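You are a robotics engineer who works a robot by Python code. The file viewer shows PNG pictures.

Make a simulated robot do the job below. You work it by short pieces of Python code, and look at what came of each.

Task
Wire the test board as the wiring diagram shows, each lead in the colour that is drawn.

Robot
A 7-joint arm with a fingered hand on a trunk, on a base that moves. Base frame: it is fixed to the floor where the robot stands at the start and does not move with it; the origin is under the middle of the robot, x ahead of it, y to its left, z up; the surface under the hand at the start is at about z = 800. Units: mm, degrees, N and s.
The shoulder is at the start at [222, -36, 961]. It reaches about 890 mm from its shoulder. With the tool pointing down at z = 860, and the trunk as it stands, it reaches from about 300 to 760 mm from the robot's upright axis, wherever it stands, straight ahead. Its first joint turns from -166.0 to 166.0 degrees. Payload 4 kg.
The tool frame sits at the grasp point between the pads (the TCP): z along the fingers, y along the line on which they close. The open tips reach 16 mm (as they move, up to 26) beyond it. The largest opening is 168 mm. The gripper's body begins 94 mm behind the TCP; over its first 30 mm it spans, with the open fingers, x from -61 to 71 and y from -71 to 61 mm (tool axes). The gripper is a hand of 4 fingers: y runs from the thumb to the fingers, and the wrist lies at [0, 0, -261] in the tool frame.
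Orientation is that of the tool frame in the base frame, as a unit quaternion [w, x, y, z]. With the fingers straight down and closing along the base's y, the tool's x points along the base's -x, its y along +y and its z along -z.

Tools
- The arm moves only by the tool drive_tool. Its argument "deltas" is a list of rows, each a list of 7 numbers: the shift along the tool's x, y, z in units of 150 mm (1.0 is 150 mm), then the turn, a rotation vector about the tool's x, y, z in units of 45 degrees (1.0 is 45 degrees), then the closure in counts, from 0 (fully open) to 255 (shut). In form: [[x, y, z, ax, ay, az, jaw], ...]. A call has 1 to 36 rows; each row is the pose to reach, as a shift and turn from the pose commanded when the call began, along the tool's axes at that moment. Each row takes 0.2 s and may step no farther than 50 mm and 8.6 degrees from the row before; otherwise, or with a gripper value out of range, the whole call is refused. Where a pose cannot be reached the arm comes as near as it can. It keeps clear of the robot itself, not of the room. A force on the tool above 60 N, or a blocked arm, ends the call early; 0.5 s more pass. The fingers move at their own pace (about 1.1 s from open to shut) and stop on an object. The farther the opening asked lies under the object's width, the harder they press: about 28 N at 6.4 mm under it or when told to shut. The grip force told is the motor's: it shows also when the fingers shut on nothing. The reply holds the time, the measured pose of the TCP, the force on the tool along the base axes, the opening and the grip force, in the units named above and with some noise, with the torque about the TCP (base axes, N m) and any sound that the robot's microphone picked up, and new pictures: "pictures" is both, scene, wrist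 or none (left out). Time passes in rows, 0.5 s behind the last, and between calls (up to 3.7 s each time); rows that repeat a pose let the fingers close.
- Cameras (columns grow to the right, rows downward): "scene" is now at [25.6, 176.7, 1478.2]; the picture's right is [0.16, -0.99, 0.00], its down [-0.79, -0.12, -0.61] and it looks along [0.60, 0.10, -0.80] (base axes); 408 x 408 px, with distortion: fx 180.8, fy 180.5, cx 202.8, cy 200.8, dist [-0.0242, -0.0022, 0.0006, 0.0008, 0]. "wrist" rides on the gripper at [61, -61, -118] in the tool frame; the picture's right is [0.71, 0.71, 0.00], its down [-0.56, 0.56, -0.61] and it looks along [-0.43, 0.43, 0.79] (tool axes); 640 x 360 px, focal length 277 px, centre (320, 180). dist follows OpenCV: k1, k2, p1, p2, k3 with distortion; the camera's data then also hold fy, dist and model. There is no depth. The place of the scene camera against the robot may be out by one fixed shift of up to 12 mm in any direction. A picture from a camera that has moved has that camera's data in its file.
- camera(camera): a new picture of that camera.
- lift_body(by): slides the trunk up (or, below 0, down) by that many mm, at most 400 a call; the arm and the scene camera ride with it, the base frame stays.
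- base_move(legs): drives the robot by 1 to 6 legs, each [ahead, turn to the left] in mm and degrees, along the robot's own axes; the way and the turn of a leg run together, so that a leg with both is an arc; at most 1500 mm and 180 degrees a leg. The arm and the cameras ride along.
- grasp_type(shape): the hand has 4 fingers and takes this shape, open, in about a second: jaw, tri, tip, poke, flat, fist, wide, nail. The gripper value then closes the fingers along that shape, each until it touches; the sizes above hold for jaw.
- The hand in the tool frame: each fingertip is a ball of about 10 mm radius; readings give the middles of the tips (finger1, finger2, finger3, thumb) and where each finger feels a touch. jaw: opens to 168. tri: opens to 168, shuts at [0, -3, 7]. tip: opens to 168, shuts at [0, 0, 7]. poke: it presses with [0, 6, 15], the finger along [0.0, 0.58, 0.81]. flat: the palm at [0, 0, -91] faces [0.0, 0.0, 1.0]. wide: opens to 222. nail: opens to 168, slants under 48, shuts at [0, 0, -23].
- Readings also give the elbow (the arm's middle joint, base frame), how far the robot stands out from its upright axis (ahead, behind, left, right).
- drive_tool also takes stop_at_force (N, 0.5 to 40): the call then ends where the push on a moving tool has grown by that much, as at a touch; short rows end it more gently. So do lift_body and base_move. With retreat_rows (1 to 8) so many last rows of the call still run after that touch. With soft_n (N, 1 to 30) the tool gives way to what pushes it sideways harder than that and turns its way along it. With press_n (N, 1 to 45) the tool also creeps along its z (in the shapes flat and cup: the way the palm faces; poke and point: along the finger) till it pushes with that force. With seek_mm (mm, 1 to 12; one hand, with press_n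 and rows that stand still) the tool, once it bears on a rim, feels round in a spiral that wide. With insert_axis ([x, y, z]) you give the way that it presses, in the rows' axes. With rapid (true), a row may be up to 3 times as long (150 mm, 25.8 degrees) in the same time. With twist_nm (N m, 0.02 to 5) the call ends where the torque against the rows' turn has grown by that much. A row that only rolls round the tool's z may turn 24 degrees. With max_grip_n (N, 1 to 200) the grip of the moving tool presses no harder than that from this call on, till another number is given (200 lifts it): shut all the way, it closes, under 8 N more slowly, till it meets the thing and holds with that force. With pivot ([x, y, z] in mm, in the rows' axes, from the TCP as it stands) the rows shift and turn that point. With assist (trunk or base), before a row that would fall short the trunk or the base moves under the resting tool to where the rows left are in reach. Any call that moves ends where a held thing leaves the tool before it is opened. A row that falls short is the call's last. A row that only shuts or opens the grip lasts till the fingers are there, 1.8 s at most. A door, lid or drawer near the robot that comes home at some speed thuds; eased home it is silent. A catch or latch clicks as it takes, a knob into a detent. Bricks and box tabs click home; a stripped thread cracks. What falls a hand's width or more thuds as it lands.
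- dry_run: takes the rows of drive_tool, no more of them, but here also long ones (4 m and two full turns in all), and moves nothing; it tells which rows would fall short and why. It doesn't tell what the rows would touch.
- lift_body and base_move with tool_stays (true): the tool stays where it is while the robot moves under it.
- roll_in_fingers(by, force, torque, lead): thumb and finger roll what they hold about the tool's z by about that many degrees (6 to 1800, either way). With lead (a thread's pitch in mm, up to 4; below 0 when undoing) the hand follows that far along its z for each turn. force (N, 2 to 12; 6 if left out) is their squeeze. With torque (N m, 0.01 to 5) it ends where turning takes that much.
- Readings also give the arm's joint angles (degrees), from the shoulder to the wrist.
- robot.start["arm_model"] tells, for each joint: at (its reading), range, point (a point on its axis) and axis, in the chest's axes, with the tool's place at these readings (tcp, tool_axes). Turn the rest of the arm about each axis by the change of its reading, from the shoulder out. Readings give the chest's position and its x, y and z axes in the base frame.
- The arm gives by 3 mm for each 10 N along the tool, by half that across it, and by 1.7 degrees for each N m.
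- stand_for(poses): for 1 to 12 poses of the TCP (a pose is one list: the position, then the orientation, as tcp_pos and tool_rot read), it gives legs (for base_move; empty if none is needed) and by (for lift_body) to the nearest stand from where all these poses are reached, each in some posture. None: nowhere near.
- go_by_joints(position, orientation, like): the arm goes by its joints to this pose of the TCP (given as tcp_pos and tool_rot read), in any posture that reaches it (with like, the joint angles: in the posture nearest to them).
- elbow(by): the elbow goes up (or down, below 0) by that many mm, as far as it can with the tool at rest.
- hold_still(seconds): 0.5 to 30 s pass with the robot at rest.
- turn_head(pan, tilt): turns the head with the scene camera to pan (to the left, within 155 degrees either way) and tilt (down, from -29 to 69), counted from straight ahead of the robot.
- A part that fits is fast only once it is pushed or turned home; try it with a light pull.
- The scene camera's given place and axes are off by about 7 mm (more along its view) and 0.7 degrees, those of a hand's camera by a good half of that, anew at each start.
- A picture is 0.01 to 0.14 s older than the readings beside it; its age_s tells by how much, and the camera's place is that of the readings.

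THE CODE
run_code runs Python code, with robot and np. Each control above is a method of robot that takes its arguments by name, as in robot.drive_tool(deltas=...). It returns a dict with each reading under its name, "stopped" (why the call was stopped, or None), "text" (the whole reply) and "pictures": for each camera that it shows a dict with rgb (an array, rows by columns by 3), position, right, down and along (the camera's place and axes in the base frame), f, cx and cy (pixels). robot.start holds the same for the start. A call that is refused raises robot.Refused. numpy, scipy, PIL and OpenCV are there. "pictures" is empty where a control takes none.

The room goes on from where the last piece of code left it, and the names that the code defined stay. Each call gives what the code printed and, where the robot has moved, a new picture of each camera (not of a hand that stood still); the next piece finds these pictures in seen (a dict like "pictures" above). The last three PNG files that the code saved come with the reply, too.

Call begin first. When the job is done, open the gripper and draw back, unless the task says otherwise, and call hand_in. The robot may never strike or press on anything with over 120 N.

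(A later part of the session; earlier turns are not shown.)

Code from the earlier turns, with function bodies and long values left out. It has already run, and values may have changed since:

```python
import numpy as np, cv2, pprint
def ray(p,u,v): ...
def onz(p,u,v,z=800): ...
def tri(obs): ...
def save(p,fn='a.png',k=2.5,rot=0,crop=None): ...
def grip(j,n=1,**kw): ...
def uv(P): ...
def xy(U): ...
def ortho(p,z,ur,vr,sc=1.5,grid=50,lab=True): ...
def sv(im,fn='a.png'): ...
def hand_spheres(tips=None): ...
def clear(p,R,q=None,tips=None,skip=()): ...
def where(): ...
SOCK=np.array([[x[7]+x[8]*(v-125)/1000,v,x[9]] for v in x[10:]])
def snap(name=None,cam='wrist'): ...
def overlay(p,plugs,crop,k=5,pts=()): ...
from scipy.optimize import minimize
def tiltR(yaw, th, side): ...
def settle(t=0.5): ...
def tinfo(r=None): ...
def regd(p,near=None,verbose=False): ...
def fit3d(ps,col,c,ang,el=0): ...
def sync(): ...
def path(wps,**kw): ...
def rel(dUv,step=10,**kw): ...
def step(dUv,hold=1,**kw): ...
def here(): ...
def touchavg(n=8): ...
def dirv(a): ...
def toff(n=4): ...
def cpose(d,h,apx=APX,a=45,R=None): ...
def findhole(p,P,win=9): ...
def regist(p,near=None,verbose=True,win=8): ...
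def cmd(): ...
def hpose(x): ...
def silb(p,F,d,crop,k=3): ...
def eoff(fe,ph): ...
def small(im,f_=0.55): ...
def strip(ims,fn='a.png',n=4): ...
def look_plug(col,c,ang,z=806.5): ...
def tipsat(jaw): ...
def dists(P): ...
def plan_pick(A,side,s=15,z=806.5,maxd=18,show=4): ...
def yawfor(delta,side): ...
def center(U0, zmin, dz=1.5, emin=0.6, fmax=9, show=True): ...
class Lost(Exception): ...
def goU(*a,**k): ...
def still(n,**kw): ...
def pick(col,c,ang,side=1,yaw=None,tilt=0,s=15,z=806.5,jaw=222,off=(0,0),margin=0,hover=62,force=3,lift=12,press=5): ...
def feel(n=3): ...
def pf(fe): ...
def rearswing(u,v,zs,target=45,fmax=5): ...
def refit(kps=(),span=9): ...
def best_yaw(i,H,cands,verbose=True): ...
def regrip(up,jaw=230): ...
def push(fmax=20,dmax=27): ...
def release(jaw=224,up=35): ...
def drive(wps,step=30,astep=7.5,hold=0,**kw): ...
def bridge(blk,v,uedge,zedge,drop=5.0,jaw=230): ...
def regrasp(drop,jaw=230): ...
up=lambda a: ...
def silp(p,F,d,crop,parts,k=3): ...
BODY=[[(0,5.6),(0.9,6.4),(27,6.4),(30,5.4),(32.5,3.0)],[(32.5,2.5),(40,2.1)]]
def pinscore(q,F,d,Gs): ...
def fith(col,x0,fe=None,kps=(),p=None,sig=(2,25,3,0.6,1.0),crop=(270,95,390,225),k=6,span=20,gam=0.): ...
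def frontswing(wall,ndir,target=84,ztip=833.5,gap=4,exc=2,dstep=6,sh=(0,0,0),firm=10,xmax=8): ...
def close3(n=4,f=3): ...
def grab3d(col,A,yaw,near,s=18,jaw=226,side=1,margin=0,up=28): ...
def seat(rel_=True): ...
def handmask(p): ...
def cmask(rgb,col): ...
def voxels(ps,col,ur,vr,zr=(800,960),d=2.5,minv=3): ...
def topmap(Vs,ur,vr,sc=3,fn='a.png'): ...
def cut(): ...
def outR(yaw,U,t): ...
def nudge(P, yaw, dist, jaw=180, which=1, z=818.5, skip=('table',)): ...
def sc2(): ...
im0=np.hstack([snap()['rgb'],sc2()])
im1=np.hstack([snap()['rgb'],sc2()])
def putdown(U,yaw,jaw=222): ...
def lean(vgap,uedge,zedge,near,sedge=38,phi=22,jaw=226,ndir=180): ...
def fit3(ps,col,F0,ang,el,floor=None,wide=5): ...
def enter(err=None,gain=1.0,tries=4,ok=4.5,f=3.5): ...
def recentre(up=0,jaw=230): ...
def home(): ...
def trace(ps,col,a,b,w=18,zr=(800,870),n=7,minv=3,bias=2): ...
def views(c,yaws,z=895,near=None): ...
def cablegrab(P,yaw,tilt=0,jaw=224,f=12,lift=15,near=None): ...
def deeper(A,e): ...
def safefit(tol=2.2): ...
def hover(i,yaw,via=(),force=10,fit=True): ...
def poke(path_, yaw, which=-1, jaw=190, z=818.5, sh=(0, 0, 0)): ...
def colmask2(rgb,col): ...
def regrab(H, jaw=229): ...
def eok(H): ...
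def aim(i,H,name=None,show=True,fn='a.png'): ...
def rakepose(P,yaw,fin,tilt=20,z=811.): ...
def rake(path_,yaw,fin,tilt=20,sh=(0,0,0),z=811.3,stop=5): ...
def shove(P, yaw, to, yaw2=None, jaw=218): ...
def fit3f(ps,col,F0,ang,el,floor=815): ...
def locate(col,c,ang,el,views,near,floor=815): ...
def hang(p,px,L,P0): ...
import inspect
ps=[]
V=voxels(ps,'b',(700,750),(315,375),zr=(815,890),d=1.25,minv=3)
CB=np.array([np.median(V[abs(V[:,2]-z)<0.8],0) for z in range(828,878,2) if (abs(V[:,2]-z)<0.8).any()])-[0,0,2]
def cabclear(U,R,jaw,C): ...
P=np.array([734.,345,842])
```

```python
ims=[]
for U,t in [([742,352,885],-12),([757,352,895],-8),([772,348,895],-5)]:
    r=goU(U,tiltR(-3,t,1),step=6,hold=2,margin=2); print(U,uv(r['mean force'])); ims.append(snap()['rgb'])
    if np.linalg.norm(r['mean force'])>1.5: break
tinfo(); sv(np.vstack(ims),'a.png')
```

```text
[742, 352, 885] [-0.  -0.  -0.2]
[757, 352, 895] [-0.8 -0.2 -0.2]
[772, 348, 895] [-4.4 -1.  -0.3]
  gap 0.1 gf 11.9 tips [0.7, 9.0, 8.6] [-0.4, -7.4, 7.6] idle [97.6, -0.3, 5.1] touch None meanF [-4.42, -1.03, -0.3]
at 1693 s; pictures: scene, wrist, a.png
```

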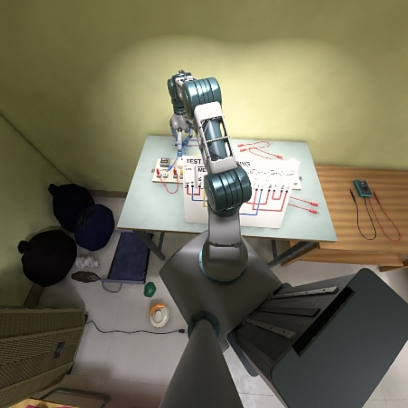

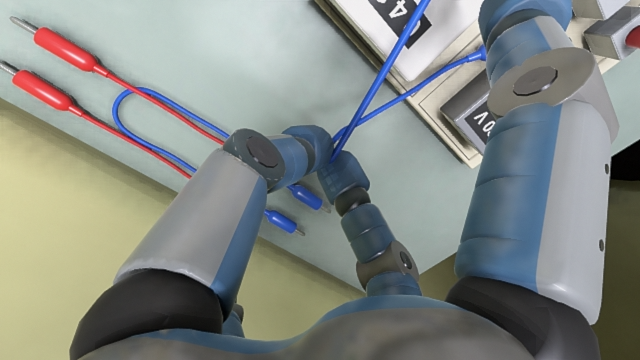

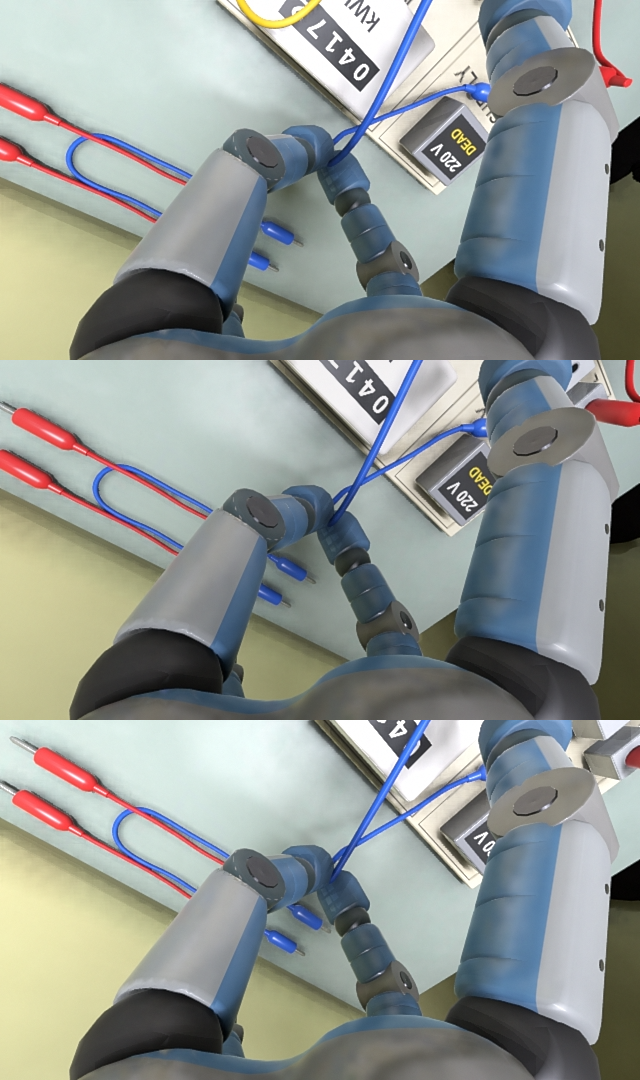

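```python
S4=np.array([598.5,306,880]); ims=[]
for U,t in [([750,352,900],-5),([728,365,945],0),([700,378,980],0),([682,383,998],0)]:
    r=goU(U,tiltR(-3,t,1),step=6,hold=2,margin=2); print(U,np.linalg.norm(np.array(U)-[0,0,7]-S4).round(),uv(r['mean force'])); ims.append(snap()['rgb'])
    if np.linalg.norm(r['mean force'])>1.5: break
tinfo(); sv(np.vstack([np.hstack(ims[:2]),np.hstack(ims[-2:])]),'a.png'); save(snap(cam='scene'),'b.png',k=7,crop=(135,100,235,200))
```

```text
[750, 352, 900] 159.0 [-0.3  0.  -0. ]
[728, 365, 945] 154.0 [ 0.1 -0.5 -0.3]
[700, 378, 980] 155.0 [ 0.  -0.2  0.1]
[682, 383, 998] 159.0 [-0.  -0.2 -0.3]
  gap 0.1 gf 12.0 tips [0.7, 9.0, 8.6] [-0.4, -7.4, 7.6] idle [97.6, -0.3, 5.1] touch None meanF [-0.03, -0.19, -0.29]
at 1700 s; pictures: scene, wrist, a.png, b.png
```

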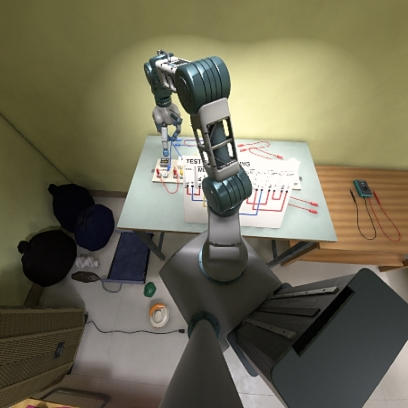

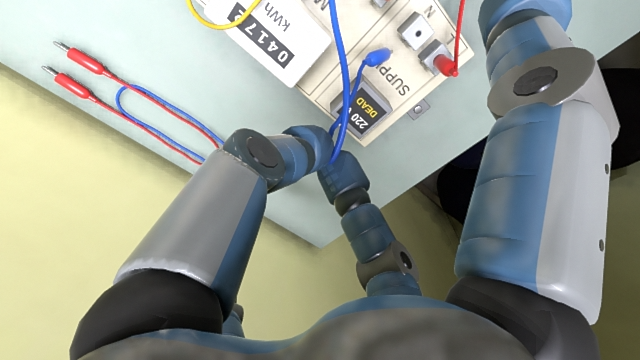

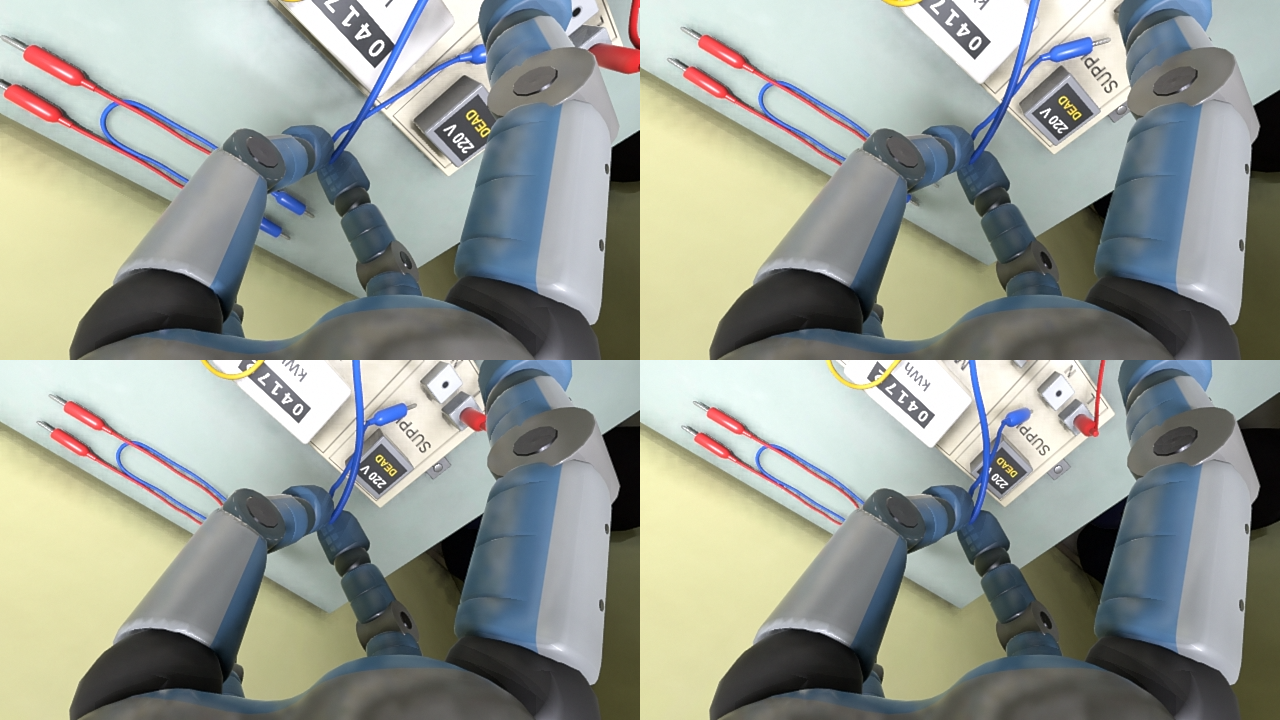

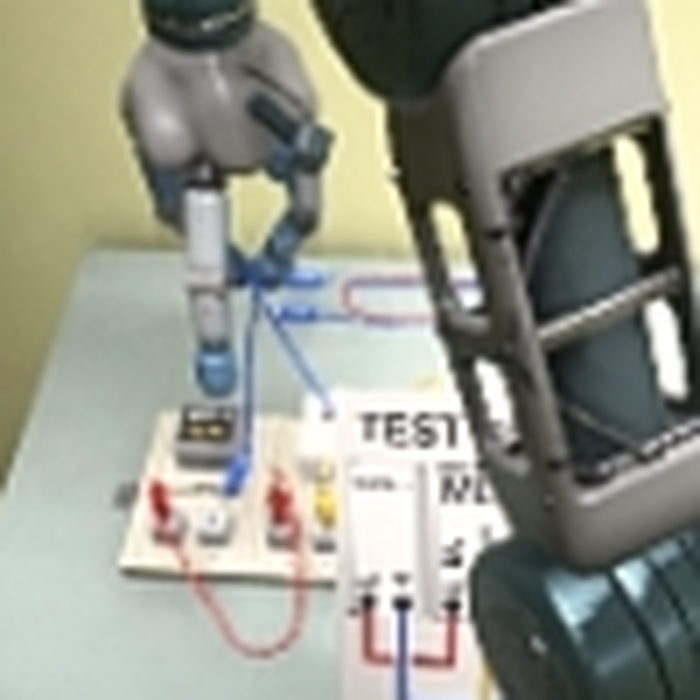

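```python
ims=[]
for U in [[668,365,1012],[655,352,1025],[645,340,1032]]:
    r=goU(U,-3,step=4,hold=3,margin=2); print(U,np.linalg.norm(np.array(U)-[0,0,7]-S4).round(),uv(r['mean force'])); p=snap(); ims.append(cv2.resize(p['rgb'][0:130,290:450],None,fx=3,fy=3,interpolation=cv2.INTER_CUBIC))
    if np.linalg.norm(r['mean force'])>1.5: break
sv(np.hstack(ims),'a.png'); save(snap(cam='scene'),'b.png',k=7,crop=(135,100,235,200))
```

```text
[668, 365, 1012] 155.0 [ 0.1 -0.3 -0. ]
[655, 352, 1025] 156.0 [0.4 0.3 0.1]
[645, 340, 1032] 156.0 [-0.2 -0.1 -0.4]
at 1706 s; pictures: scene, wrist, a.png, b.png
```

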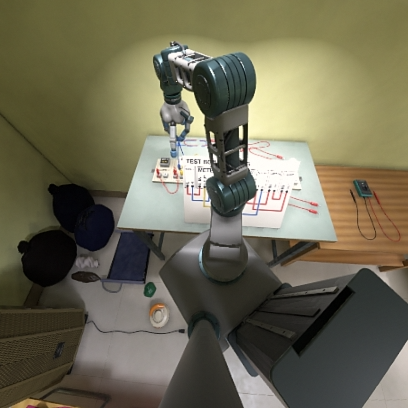

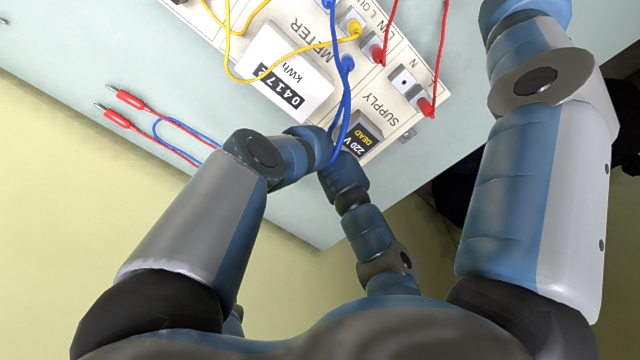

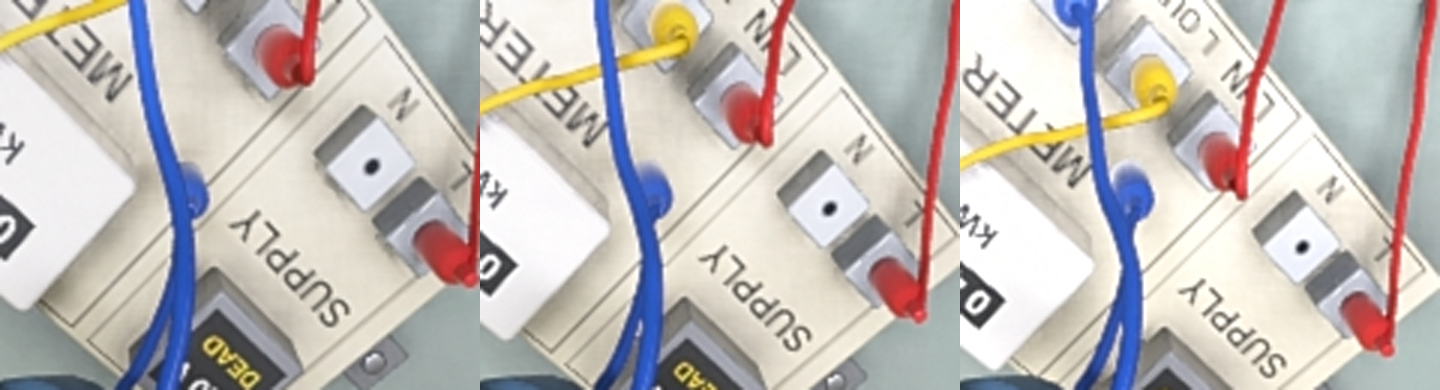

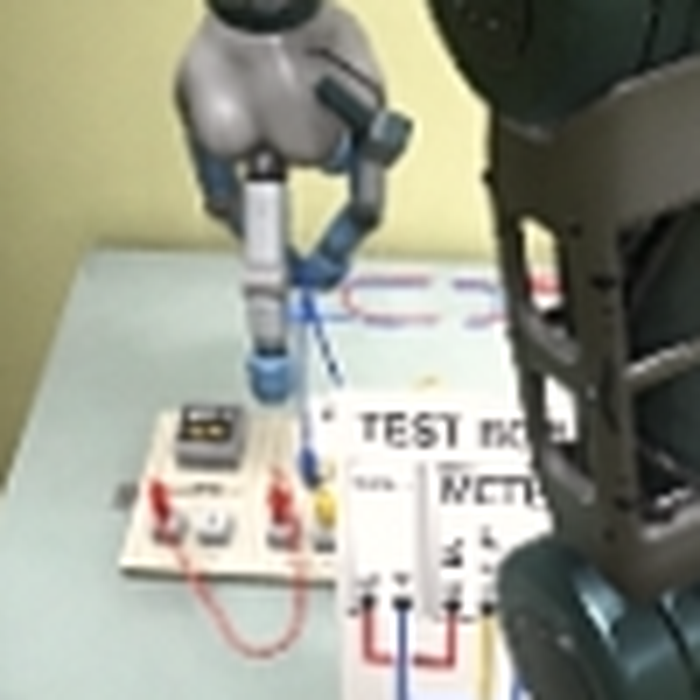

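```python
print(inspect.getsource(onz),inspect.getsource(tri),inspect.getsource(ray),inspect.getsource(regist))
p=regd(snap(),1,True); s_=snap(cam='scene')
for z in (840,850,860,870): print(z,uv(onz(p,290+175/3,188/3,z)), uv(onz(s_,135+310/7,100+468/7,z)))
print(uv(p['position']))
for i in (2,3): print(i,uv(onz(s_,*(np.array([135,100])+np.array([(283,505),(325,505)][i-2])/7),857)),SOCK[i])
save(p,'a.png',k=8,crop=(310,0,420,100))
```

```text
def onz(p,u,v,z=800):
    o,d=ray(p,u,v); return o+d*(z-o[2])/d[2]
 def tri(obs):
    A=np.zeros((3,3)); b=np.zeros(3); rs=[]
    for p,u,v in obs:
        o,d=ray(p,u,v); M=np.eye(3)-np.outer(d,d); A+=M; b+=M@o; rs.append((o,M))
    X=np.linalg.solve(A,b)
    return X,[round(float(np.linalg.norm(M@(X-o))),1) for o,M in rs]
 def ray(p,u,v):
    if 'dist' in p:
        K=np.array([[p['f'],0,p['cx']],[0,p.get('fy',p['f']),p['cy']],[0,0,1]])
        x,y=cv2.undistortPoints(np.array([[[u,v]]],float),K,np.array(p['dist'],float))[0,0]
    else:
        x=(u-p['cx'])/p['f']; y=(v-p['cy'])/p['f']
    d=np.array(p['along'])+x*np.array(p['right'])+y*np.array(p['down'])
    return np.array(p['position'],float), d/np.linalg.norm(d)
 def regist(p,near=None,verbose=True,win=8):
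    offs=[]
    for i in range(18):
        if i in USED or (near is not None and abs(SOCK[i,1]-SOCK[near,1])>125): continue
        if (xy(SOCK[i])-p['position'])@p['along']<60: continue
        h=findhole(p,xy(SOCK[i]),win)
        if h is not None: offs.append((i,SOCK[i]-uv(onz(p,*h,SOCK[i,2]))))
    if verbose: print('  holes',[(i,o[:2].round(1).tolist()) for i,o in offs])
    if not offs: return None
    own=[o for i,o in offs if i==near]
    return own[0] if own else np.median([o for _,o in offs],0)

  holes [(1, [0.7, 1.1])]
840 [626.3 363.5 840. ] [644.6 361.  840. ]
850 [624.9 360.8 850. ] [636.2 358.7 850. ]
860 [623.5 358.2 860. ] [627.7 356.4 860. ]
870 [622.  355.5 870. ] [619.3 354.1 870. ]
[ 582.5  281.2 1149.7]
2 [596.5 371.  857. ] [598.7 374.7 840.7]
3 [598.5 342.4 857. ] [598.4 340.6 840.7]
at 1706 s; pictures: a.png
```

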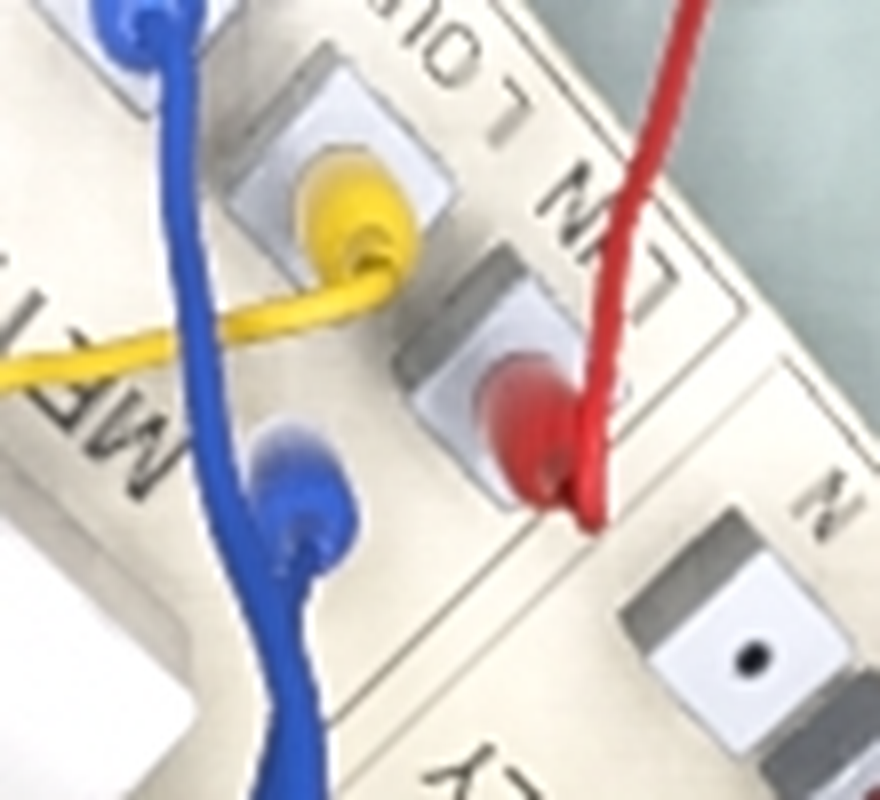

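```python
ims=[]
def shot():
    p=regd(snap(),1); ims.append(cv2.resize(p['rgb'][0:130,280:420],None,fx=3,fy=3,interpolation=cv2.INTER_CUBIC)); return p
goU([639,338,1031],-3,step=2,hold=4,margin=2); shot()
goU([639,338,1019],-3,step=2,hold=2,margin=2); shot()
goU([646,338,1012],-3,step=2,hold=2,margin=2); shot()
goU([660,338,1008],-3,step=2,hold=2,margin=2); p=shot()
sv(np.hstack(ims),'a.png'); save(snap(cam='scene'),'b.png',k=7,crop=(135,100,235,200))
```

```text
at 1714 s; pictures: scene, wrist, a.png, b.png
```

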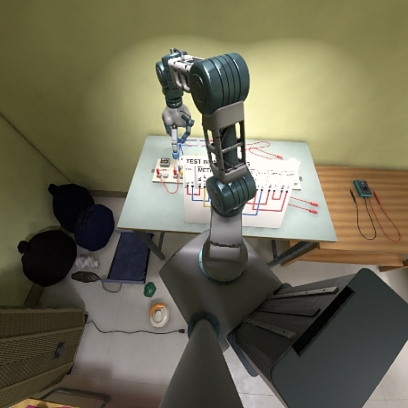

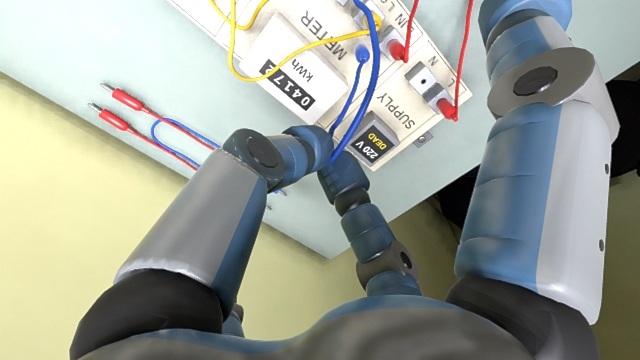

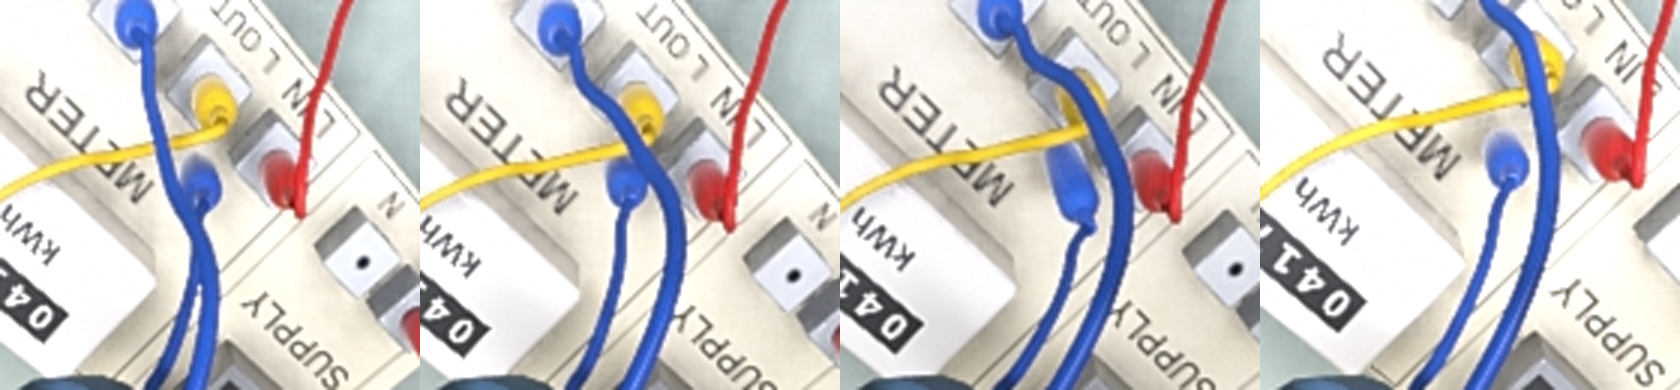

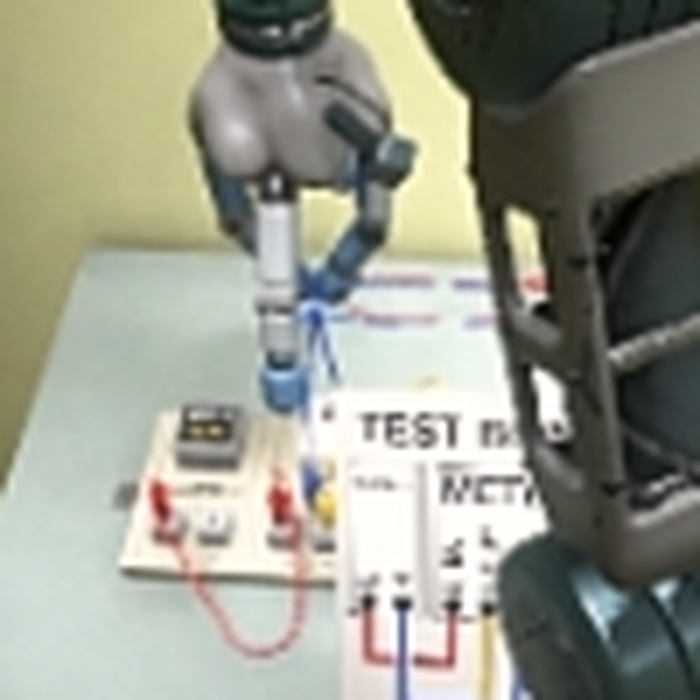

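```python
settle(1.0); p=regd(snap(),1); s_=snap(cam='scene')
def hangfit(p,col,px,zs):
    out=[]; crop=(int(px[0])-22,max(0,int(px[1])-22),int(px[0])+22,int(px[1])+22); M=colmask2(p['rgb'],col)[crop[1]:crop[3],crop[0]:crop[2]]; W=2*M-1; d=np.array([0,0,-1.])
    for z in zs:
        c=onz(p,*px,z)
        f_=lambda x: -(silp(p,c+[x[0],x[1],-16],d,crop,BODY)*W).sum()
        r=minimize(f_,[0,0],method='Nelder-Mead',options=dict(initial_simplex=[[0,0],[1.5,0],[0,1.5]],xatol=0.05,fatol=0.1)); F=c+[r.x[0],r.x[1],-16]; out.append((r.fun,uv(F),overlay(p,[(F,d)],crop,k=7))); print(z,round(r.fun,1),uv(F))
    return out
o=hangfit(p,'b',(362,53),(845,855,865,875,885)); sv(np.hstack([x[2] for x in o]),'a.png')
for z in (845,855,865,875): print(z,uv(onz(s_,135+317/7,100+480/7,z)))
save(s_,'b.png',k=20,crop=(165,150,200,185))
```

```text
845 -185.3 [623.8 358.7 829. ]
855 -174.0 [622.9 356.  839. ]
865 -158.8 [622.1 353.5 849. ]
875 -141.1 [621.5 351.1 859. ]
885 -124.1 [619.9 349.6 869. ]
845 [629.9 353.5 845. ]
855 [621.6 351.3 855. ]
865 [613.3 349.1 865. ]
875 [605.  346.9 875. ]
at 1715 s; pictures: scene, wrist, a.png, b.png
```

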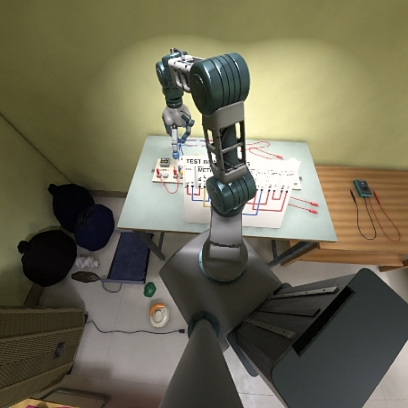

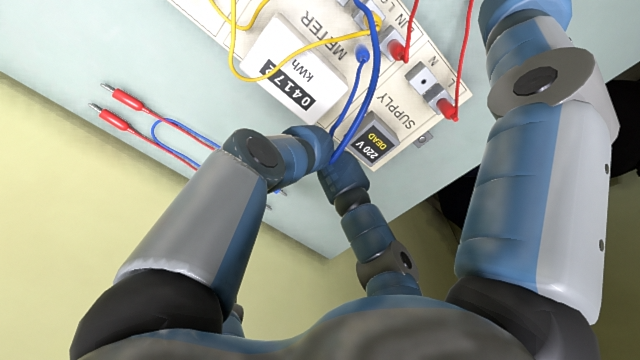

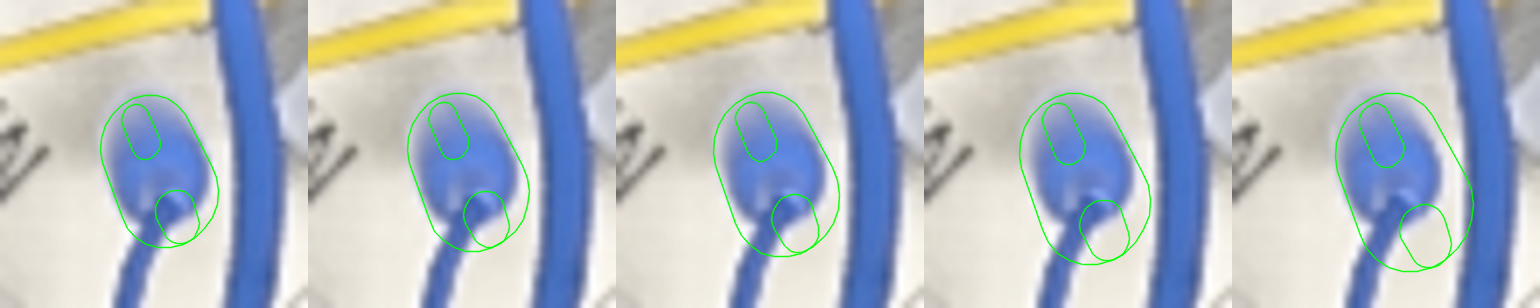

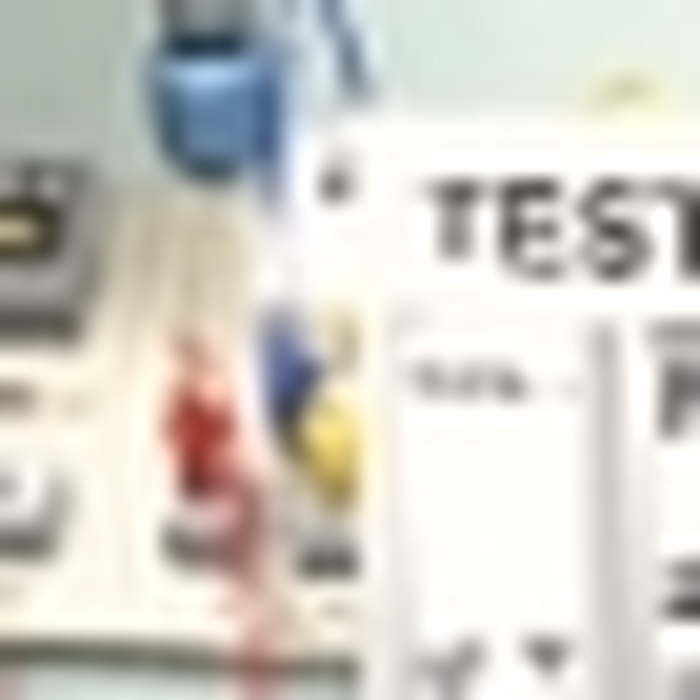

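```python
ims=[]
def shot(z=850):
    p=regd(snap(),1); im=ortho(p,z,(595,675),(320,395),sc=5,grid=20); ims.append(im); return p
shot()
for U in ([660,338,1014],[653,338,1014],[653,338,1008],[656,338,1003]):
    goU(U,-3,step=2,hold=5,margin=2); shot()
sv(np.hstack(ims),'a.png')
```

```text
at 1722 s; pictures: scene, wrist, a.png
```

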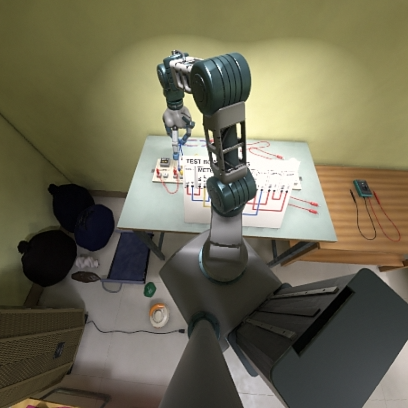

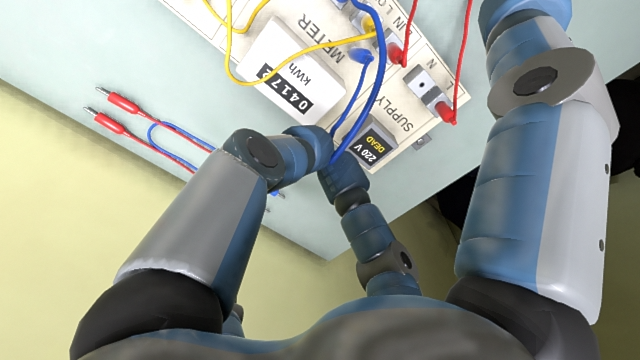

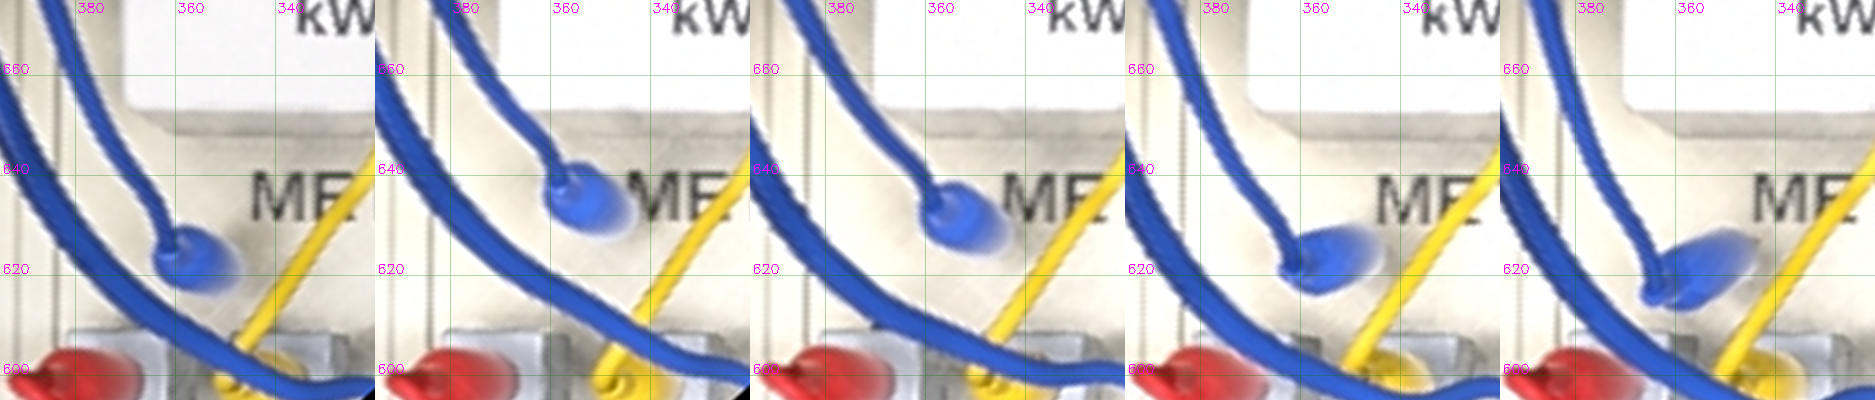

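```python
ims=[]
goU([650,340,1016],-3,step=2,hold=2,margin=2)
goU([640,341,1016],-3,step=1,hold=2,margin=2); settle(3); shot()
for U in ([641,341,1011],[651,341,1009],[663,340,1006],[677,339,1001]):
    goU(U,-3,step=1.5,hold=4,margin=2); shot()
sv(np.hstack(ims),'a.png')
```

```text
at 1739 s; pictures: scene, wrist, a.png
```

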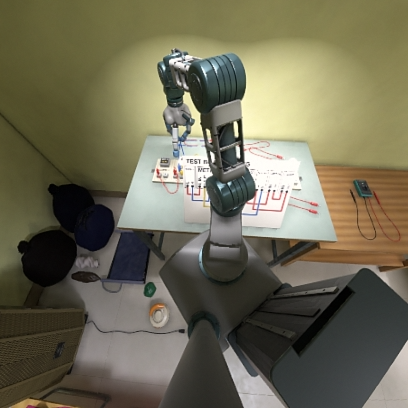

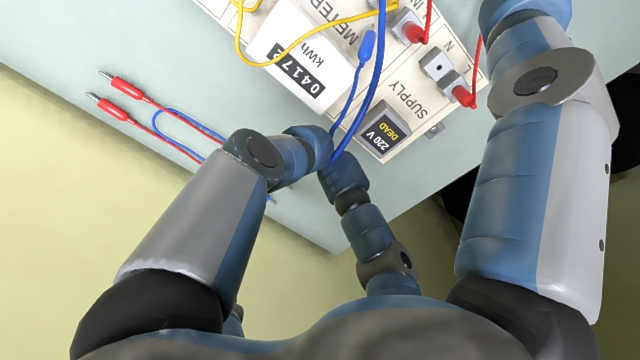

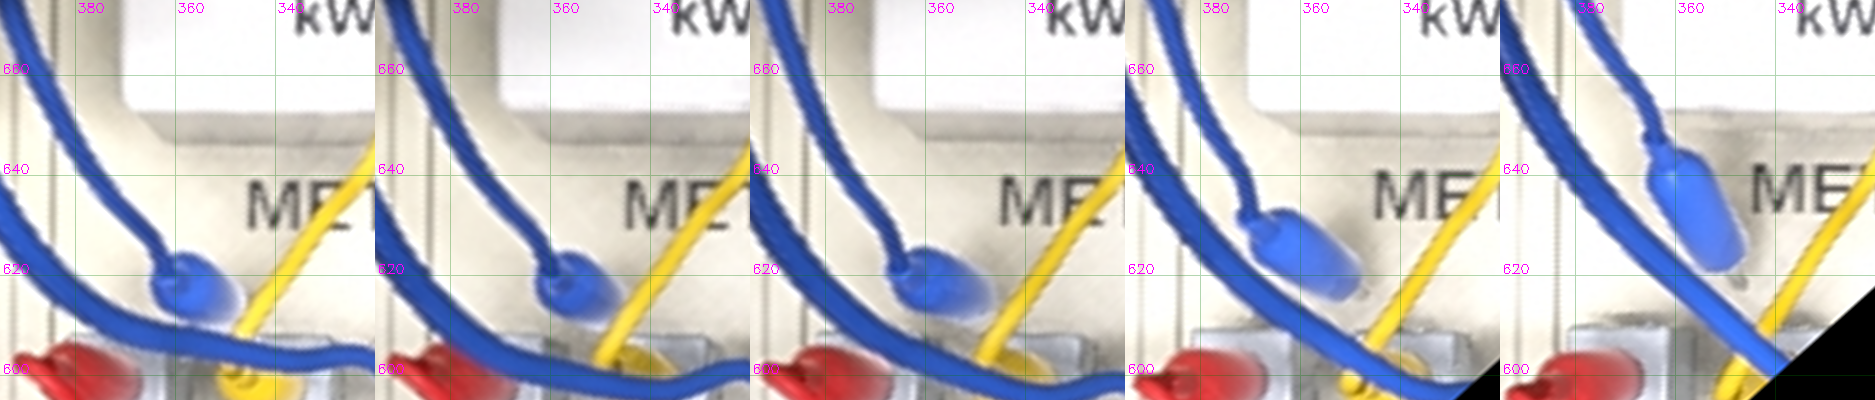

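```python
ims=[]
for U in ([688,333,995],[698,330,987],[712,329,968],[728,331,935]):
    r=goU(U,-3,step=2,hold=3,margin=2); shot(); print(np.linalg.norm(np.array(U)-[0,0,7]-S4).round(),uv(r['mean force']))
sv(np.hstack(ims),'a.png'); save(snap(cam='scene'),'b.png',k=7,crop=(135,100,235,200))
```

```text
143.0 [-0.3 -0.1  0.4]
143.0 [ 0.2 -0.4  0. ]
141.0 [ 0.4 -0.4  0. ]
140.0 [ 0.2  0.2 -0.1]
at 1751 s; pictures: scene, wrist, a.png, b.png
```

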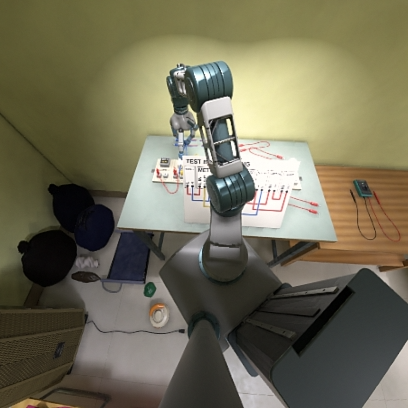

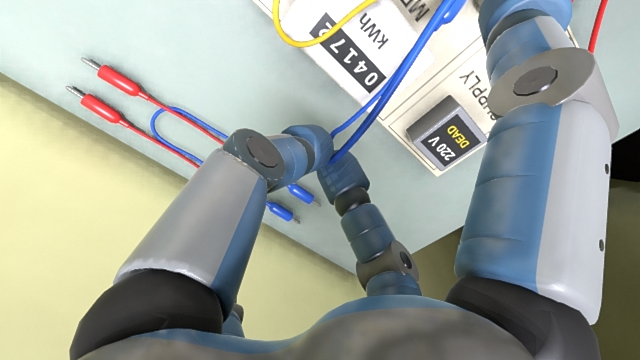

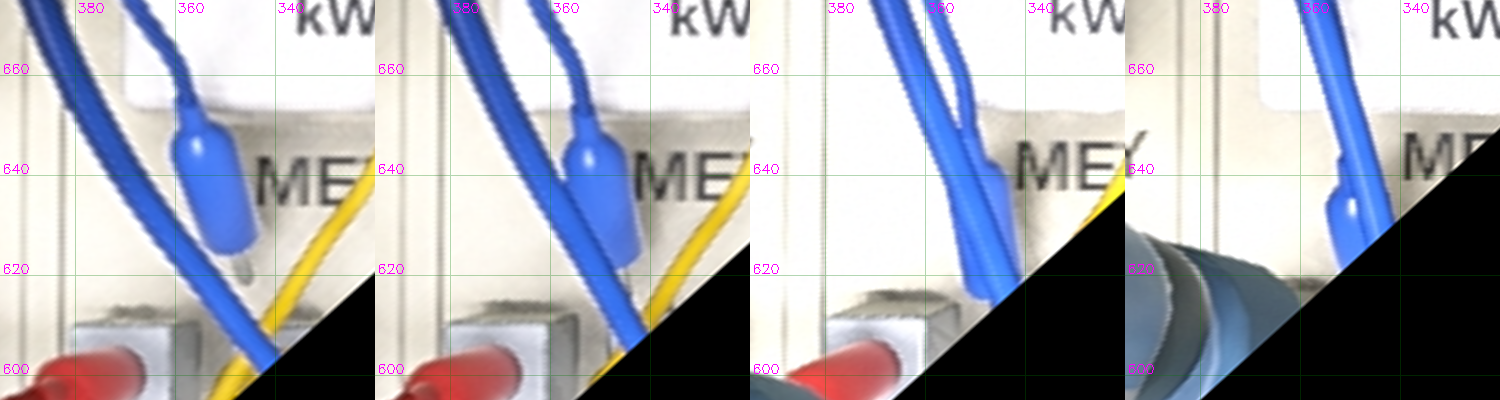

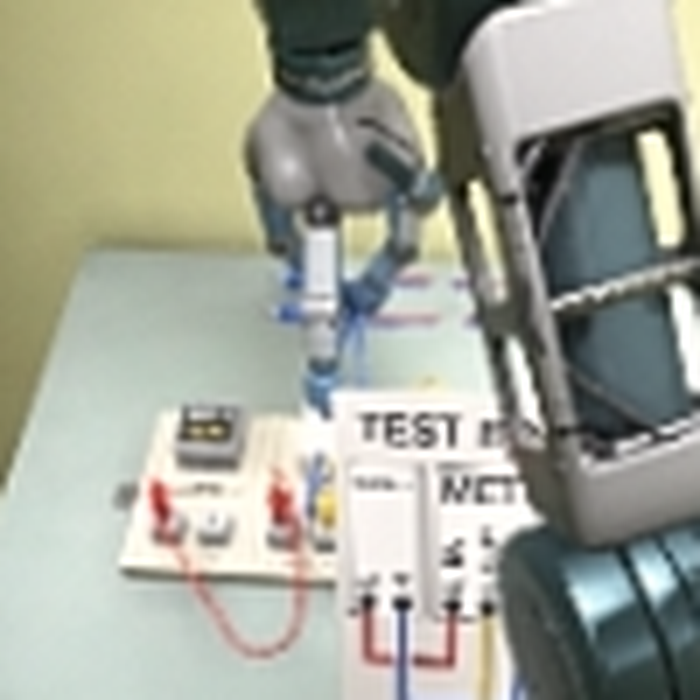

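```python
r=goU([748,335,910],tiltR(-3,-10,1),step=3,astep=2,hold=2,margin=2); print(uv(r['mean force']))
r=goU([758,337,882],tiltR(-3,-20,1),step=3,astep=2,hold=2,margin=2); print(uv(r['mean force'])); im0=snap()['rgb']
grip(240,n=2,max_grip_n=200); grip(215,n=2); im1=snap()['rgb']
rel([18,0,4],step=4); rel([10,0,70],step=10); im2=snap()['rgb']
goU([700,370,965],0,step=20,margin=4); grip(190)
ps=[]
for U,y in [([660,375,945],0),([655,370,945],50)]:
    goU(U,y,step=25,hold=1,margin=4); ps.append(regd(snap(),1))
sv(np.vstack([np.hstack([im0,im1]),np.hstack([ps[0]['rgb'],ps[1]['rgb']])]),'a.png')
```

```text
[-0.   0.2 -0.2]
Traceback (most recent call last):
  File "code218", line 2, in <module>
    r=goU([758,337,882],tiltR(-3,-20,1),step=3,astep=2,hold=2,margin=2); print(uv(r['mean force'])); im0=snap()['rgb']
  File "code65", line 4, in goU
    r=_goU0(*a,**k)
  File "code15", line 63, in goU
    if d<margin or e>3: raise RuntimeError(f'unsafe {w[:3]} ik {e}')
                        ^^^^^^^^^^^^^^^^^^^^^^^^^^^^^^^^^^^^^^^^^^^^
RuntimeError: unsafe [(2.9, 'wall', 'wrist'), (34.6, 'table', 'f2'), (38.9, 'card', 'upper')] ik 12.555826913929005
at 1754 s; pictures: scene, wrist
```

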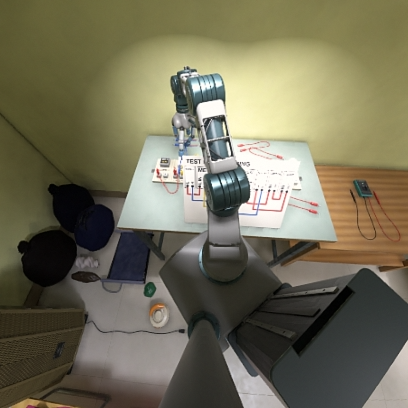

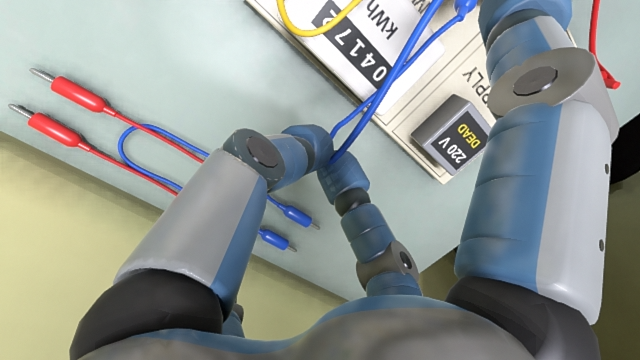

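```python
r=goU([757,335,895],tiltR(-3,-10,1),step=3,astep=2,hold=2,margin=2); print(uv(r['mean force'])); im0=snap()['rgb']
grip(240,n=2,max_grip_n=200); grip(215,n=2); im1=snap()['rgb']
goU([765,335,965],-3,step=10,margin=2); im2=snap()['rgb']
goU([700,370,975],0,step=20,margin=4); grip(190)
ps=[]
for U,y in [([660,375,950],0),([655,370,950],50)]:
    goU(U,y,step=25,hold=1,margin=4); ps.append(regd(snap(),1))
sv(np.vstack([np.hstack([im0,im1]),np.hstack([ps[0]['rgb'],ps[1]['rgb']])]),'a.png')
```

```text
[-0.5  0.2 -0.3]
at 1765 s; pictures: scene, wrist, a.png
```

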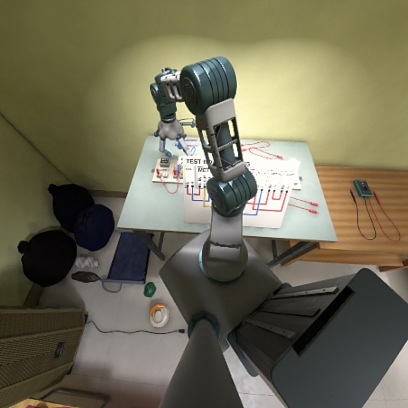

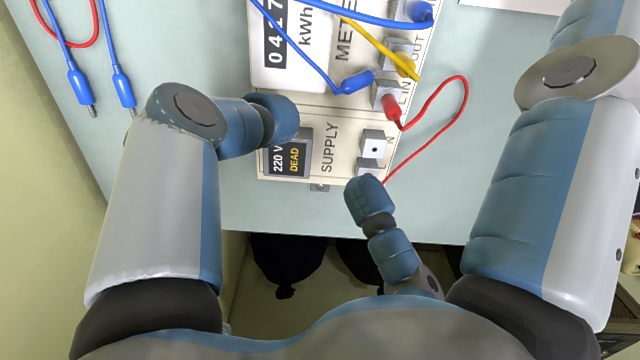

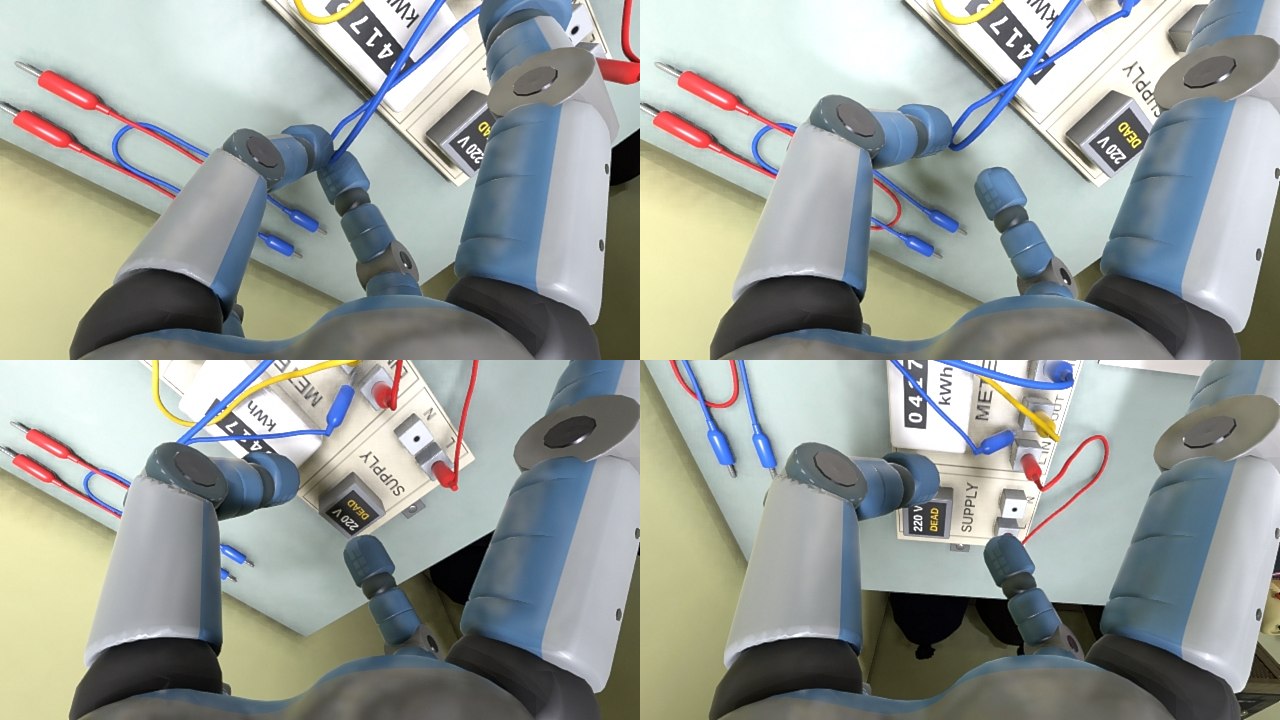

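```python
goU([650,375,945],25,step=25,hold=1,margin=4); ps.append(regd(snap(),1))
goU([650,385,945],85,step=25,hold=1,margin=4); ps.append(regd(snap(),1))
c,e=tri([(ps[0],338,405-360),(ps[1],998-640,441-360)]); print(uv(c),e)
A=fit3d(ps,'b',uv(c),200,33); A=fit3f(ps,'b',A['F'],A['ang'],A['el'])
```

```text
[627.3 360.4 841.6] [0.2, 0.2]
  F [615.6 360.4 828.5] ang 192.7 el 39.4 tip [603.5 357.7 818.3] relief [645.7 367.2 853.9]
  lowered by 1.8 [615.4 360.9 826.7]
at 1769 s; pictures: scene, wrist, b.png
```

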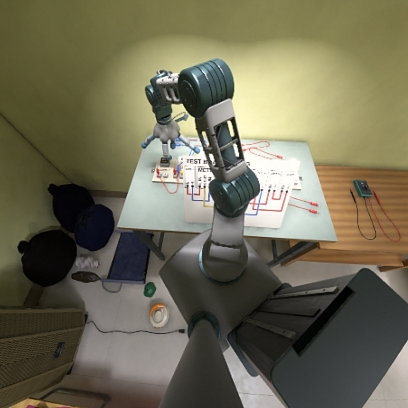

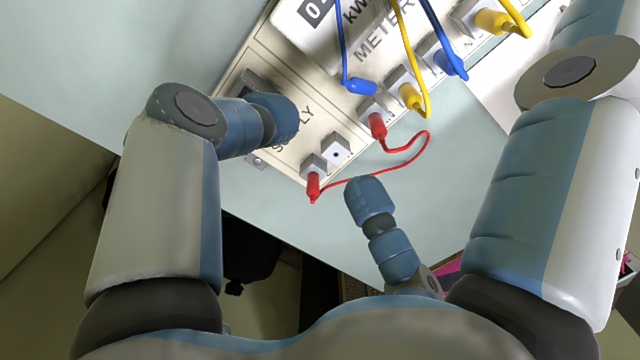

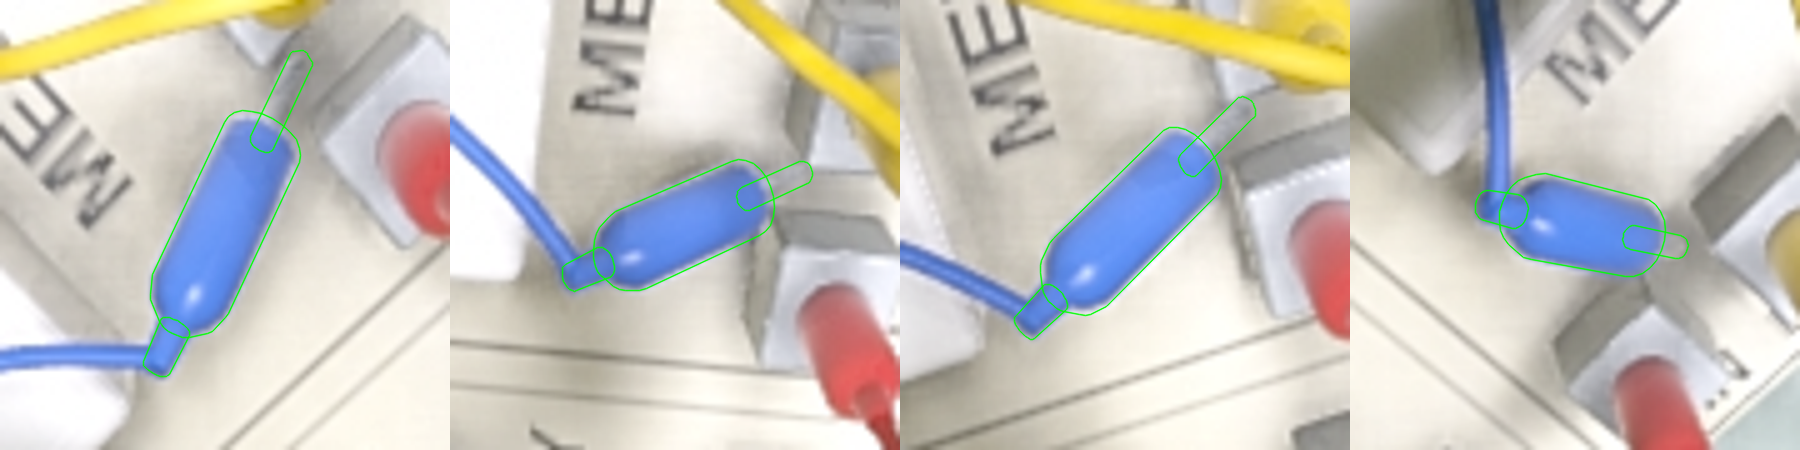

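```python
goU([640,375,950],A['ang']-180,step=20,margin=4)
H=grab3d('b',deeper(A,0.6),A['ang']-180,1,s=18); print(eok(H))
```

```text
clear [(5.2, 'socks', 'f1'), (7.4, 'meter', 'f3'), (11.1, 'plugs', 'f1')]
  shift [-1.  -0.6 -0. ]
  grabbed off [-0.9  0.1] y 0.9 chord 11.4 dist 27.6 zc 6.9 [16.7 39.8  1.5  1.4  0.2]
True
at 1781 s; pictures: scene, wrist, a.png
```

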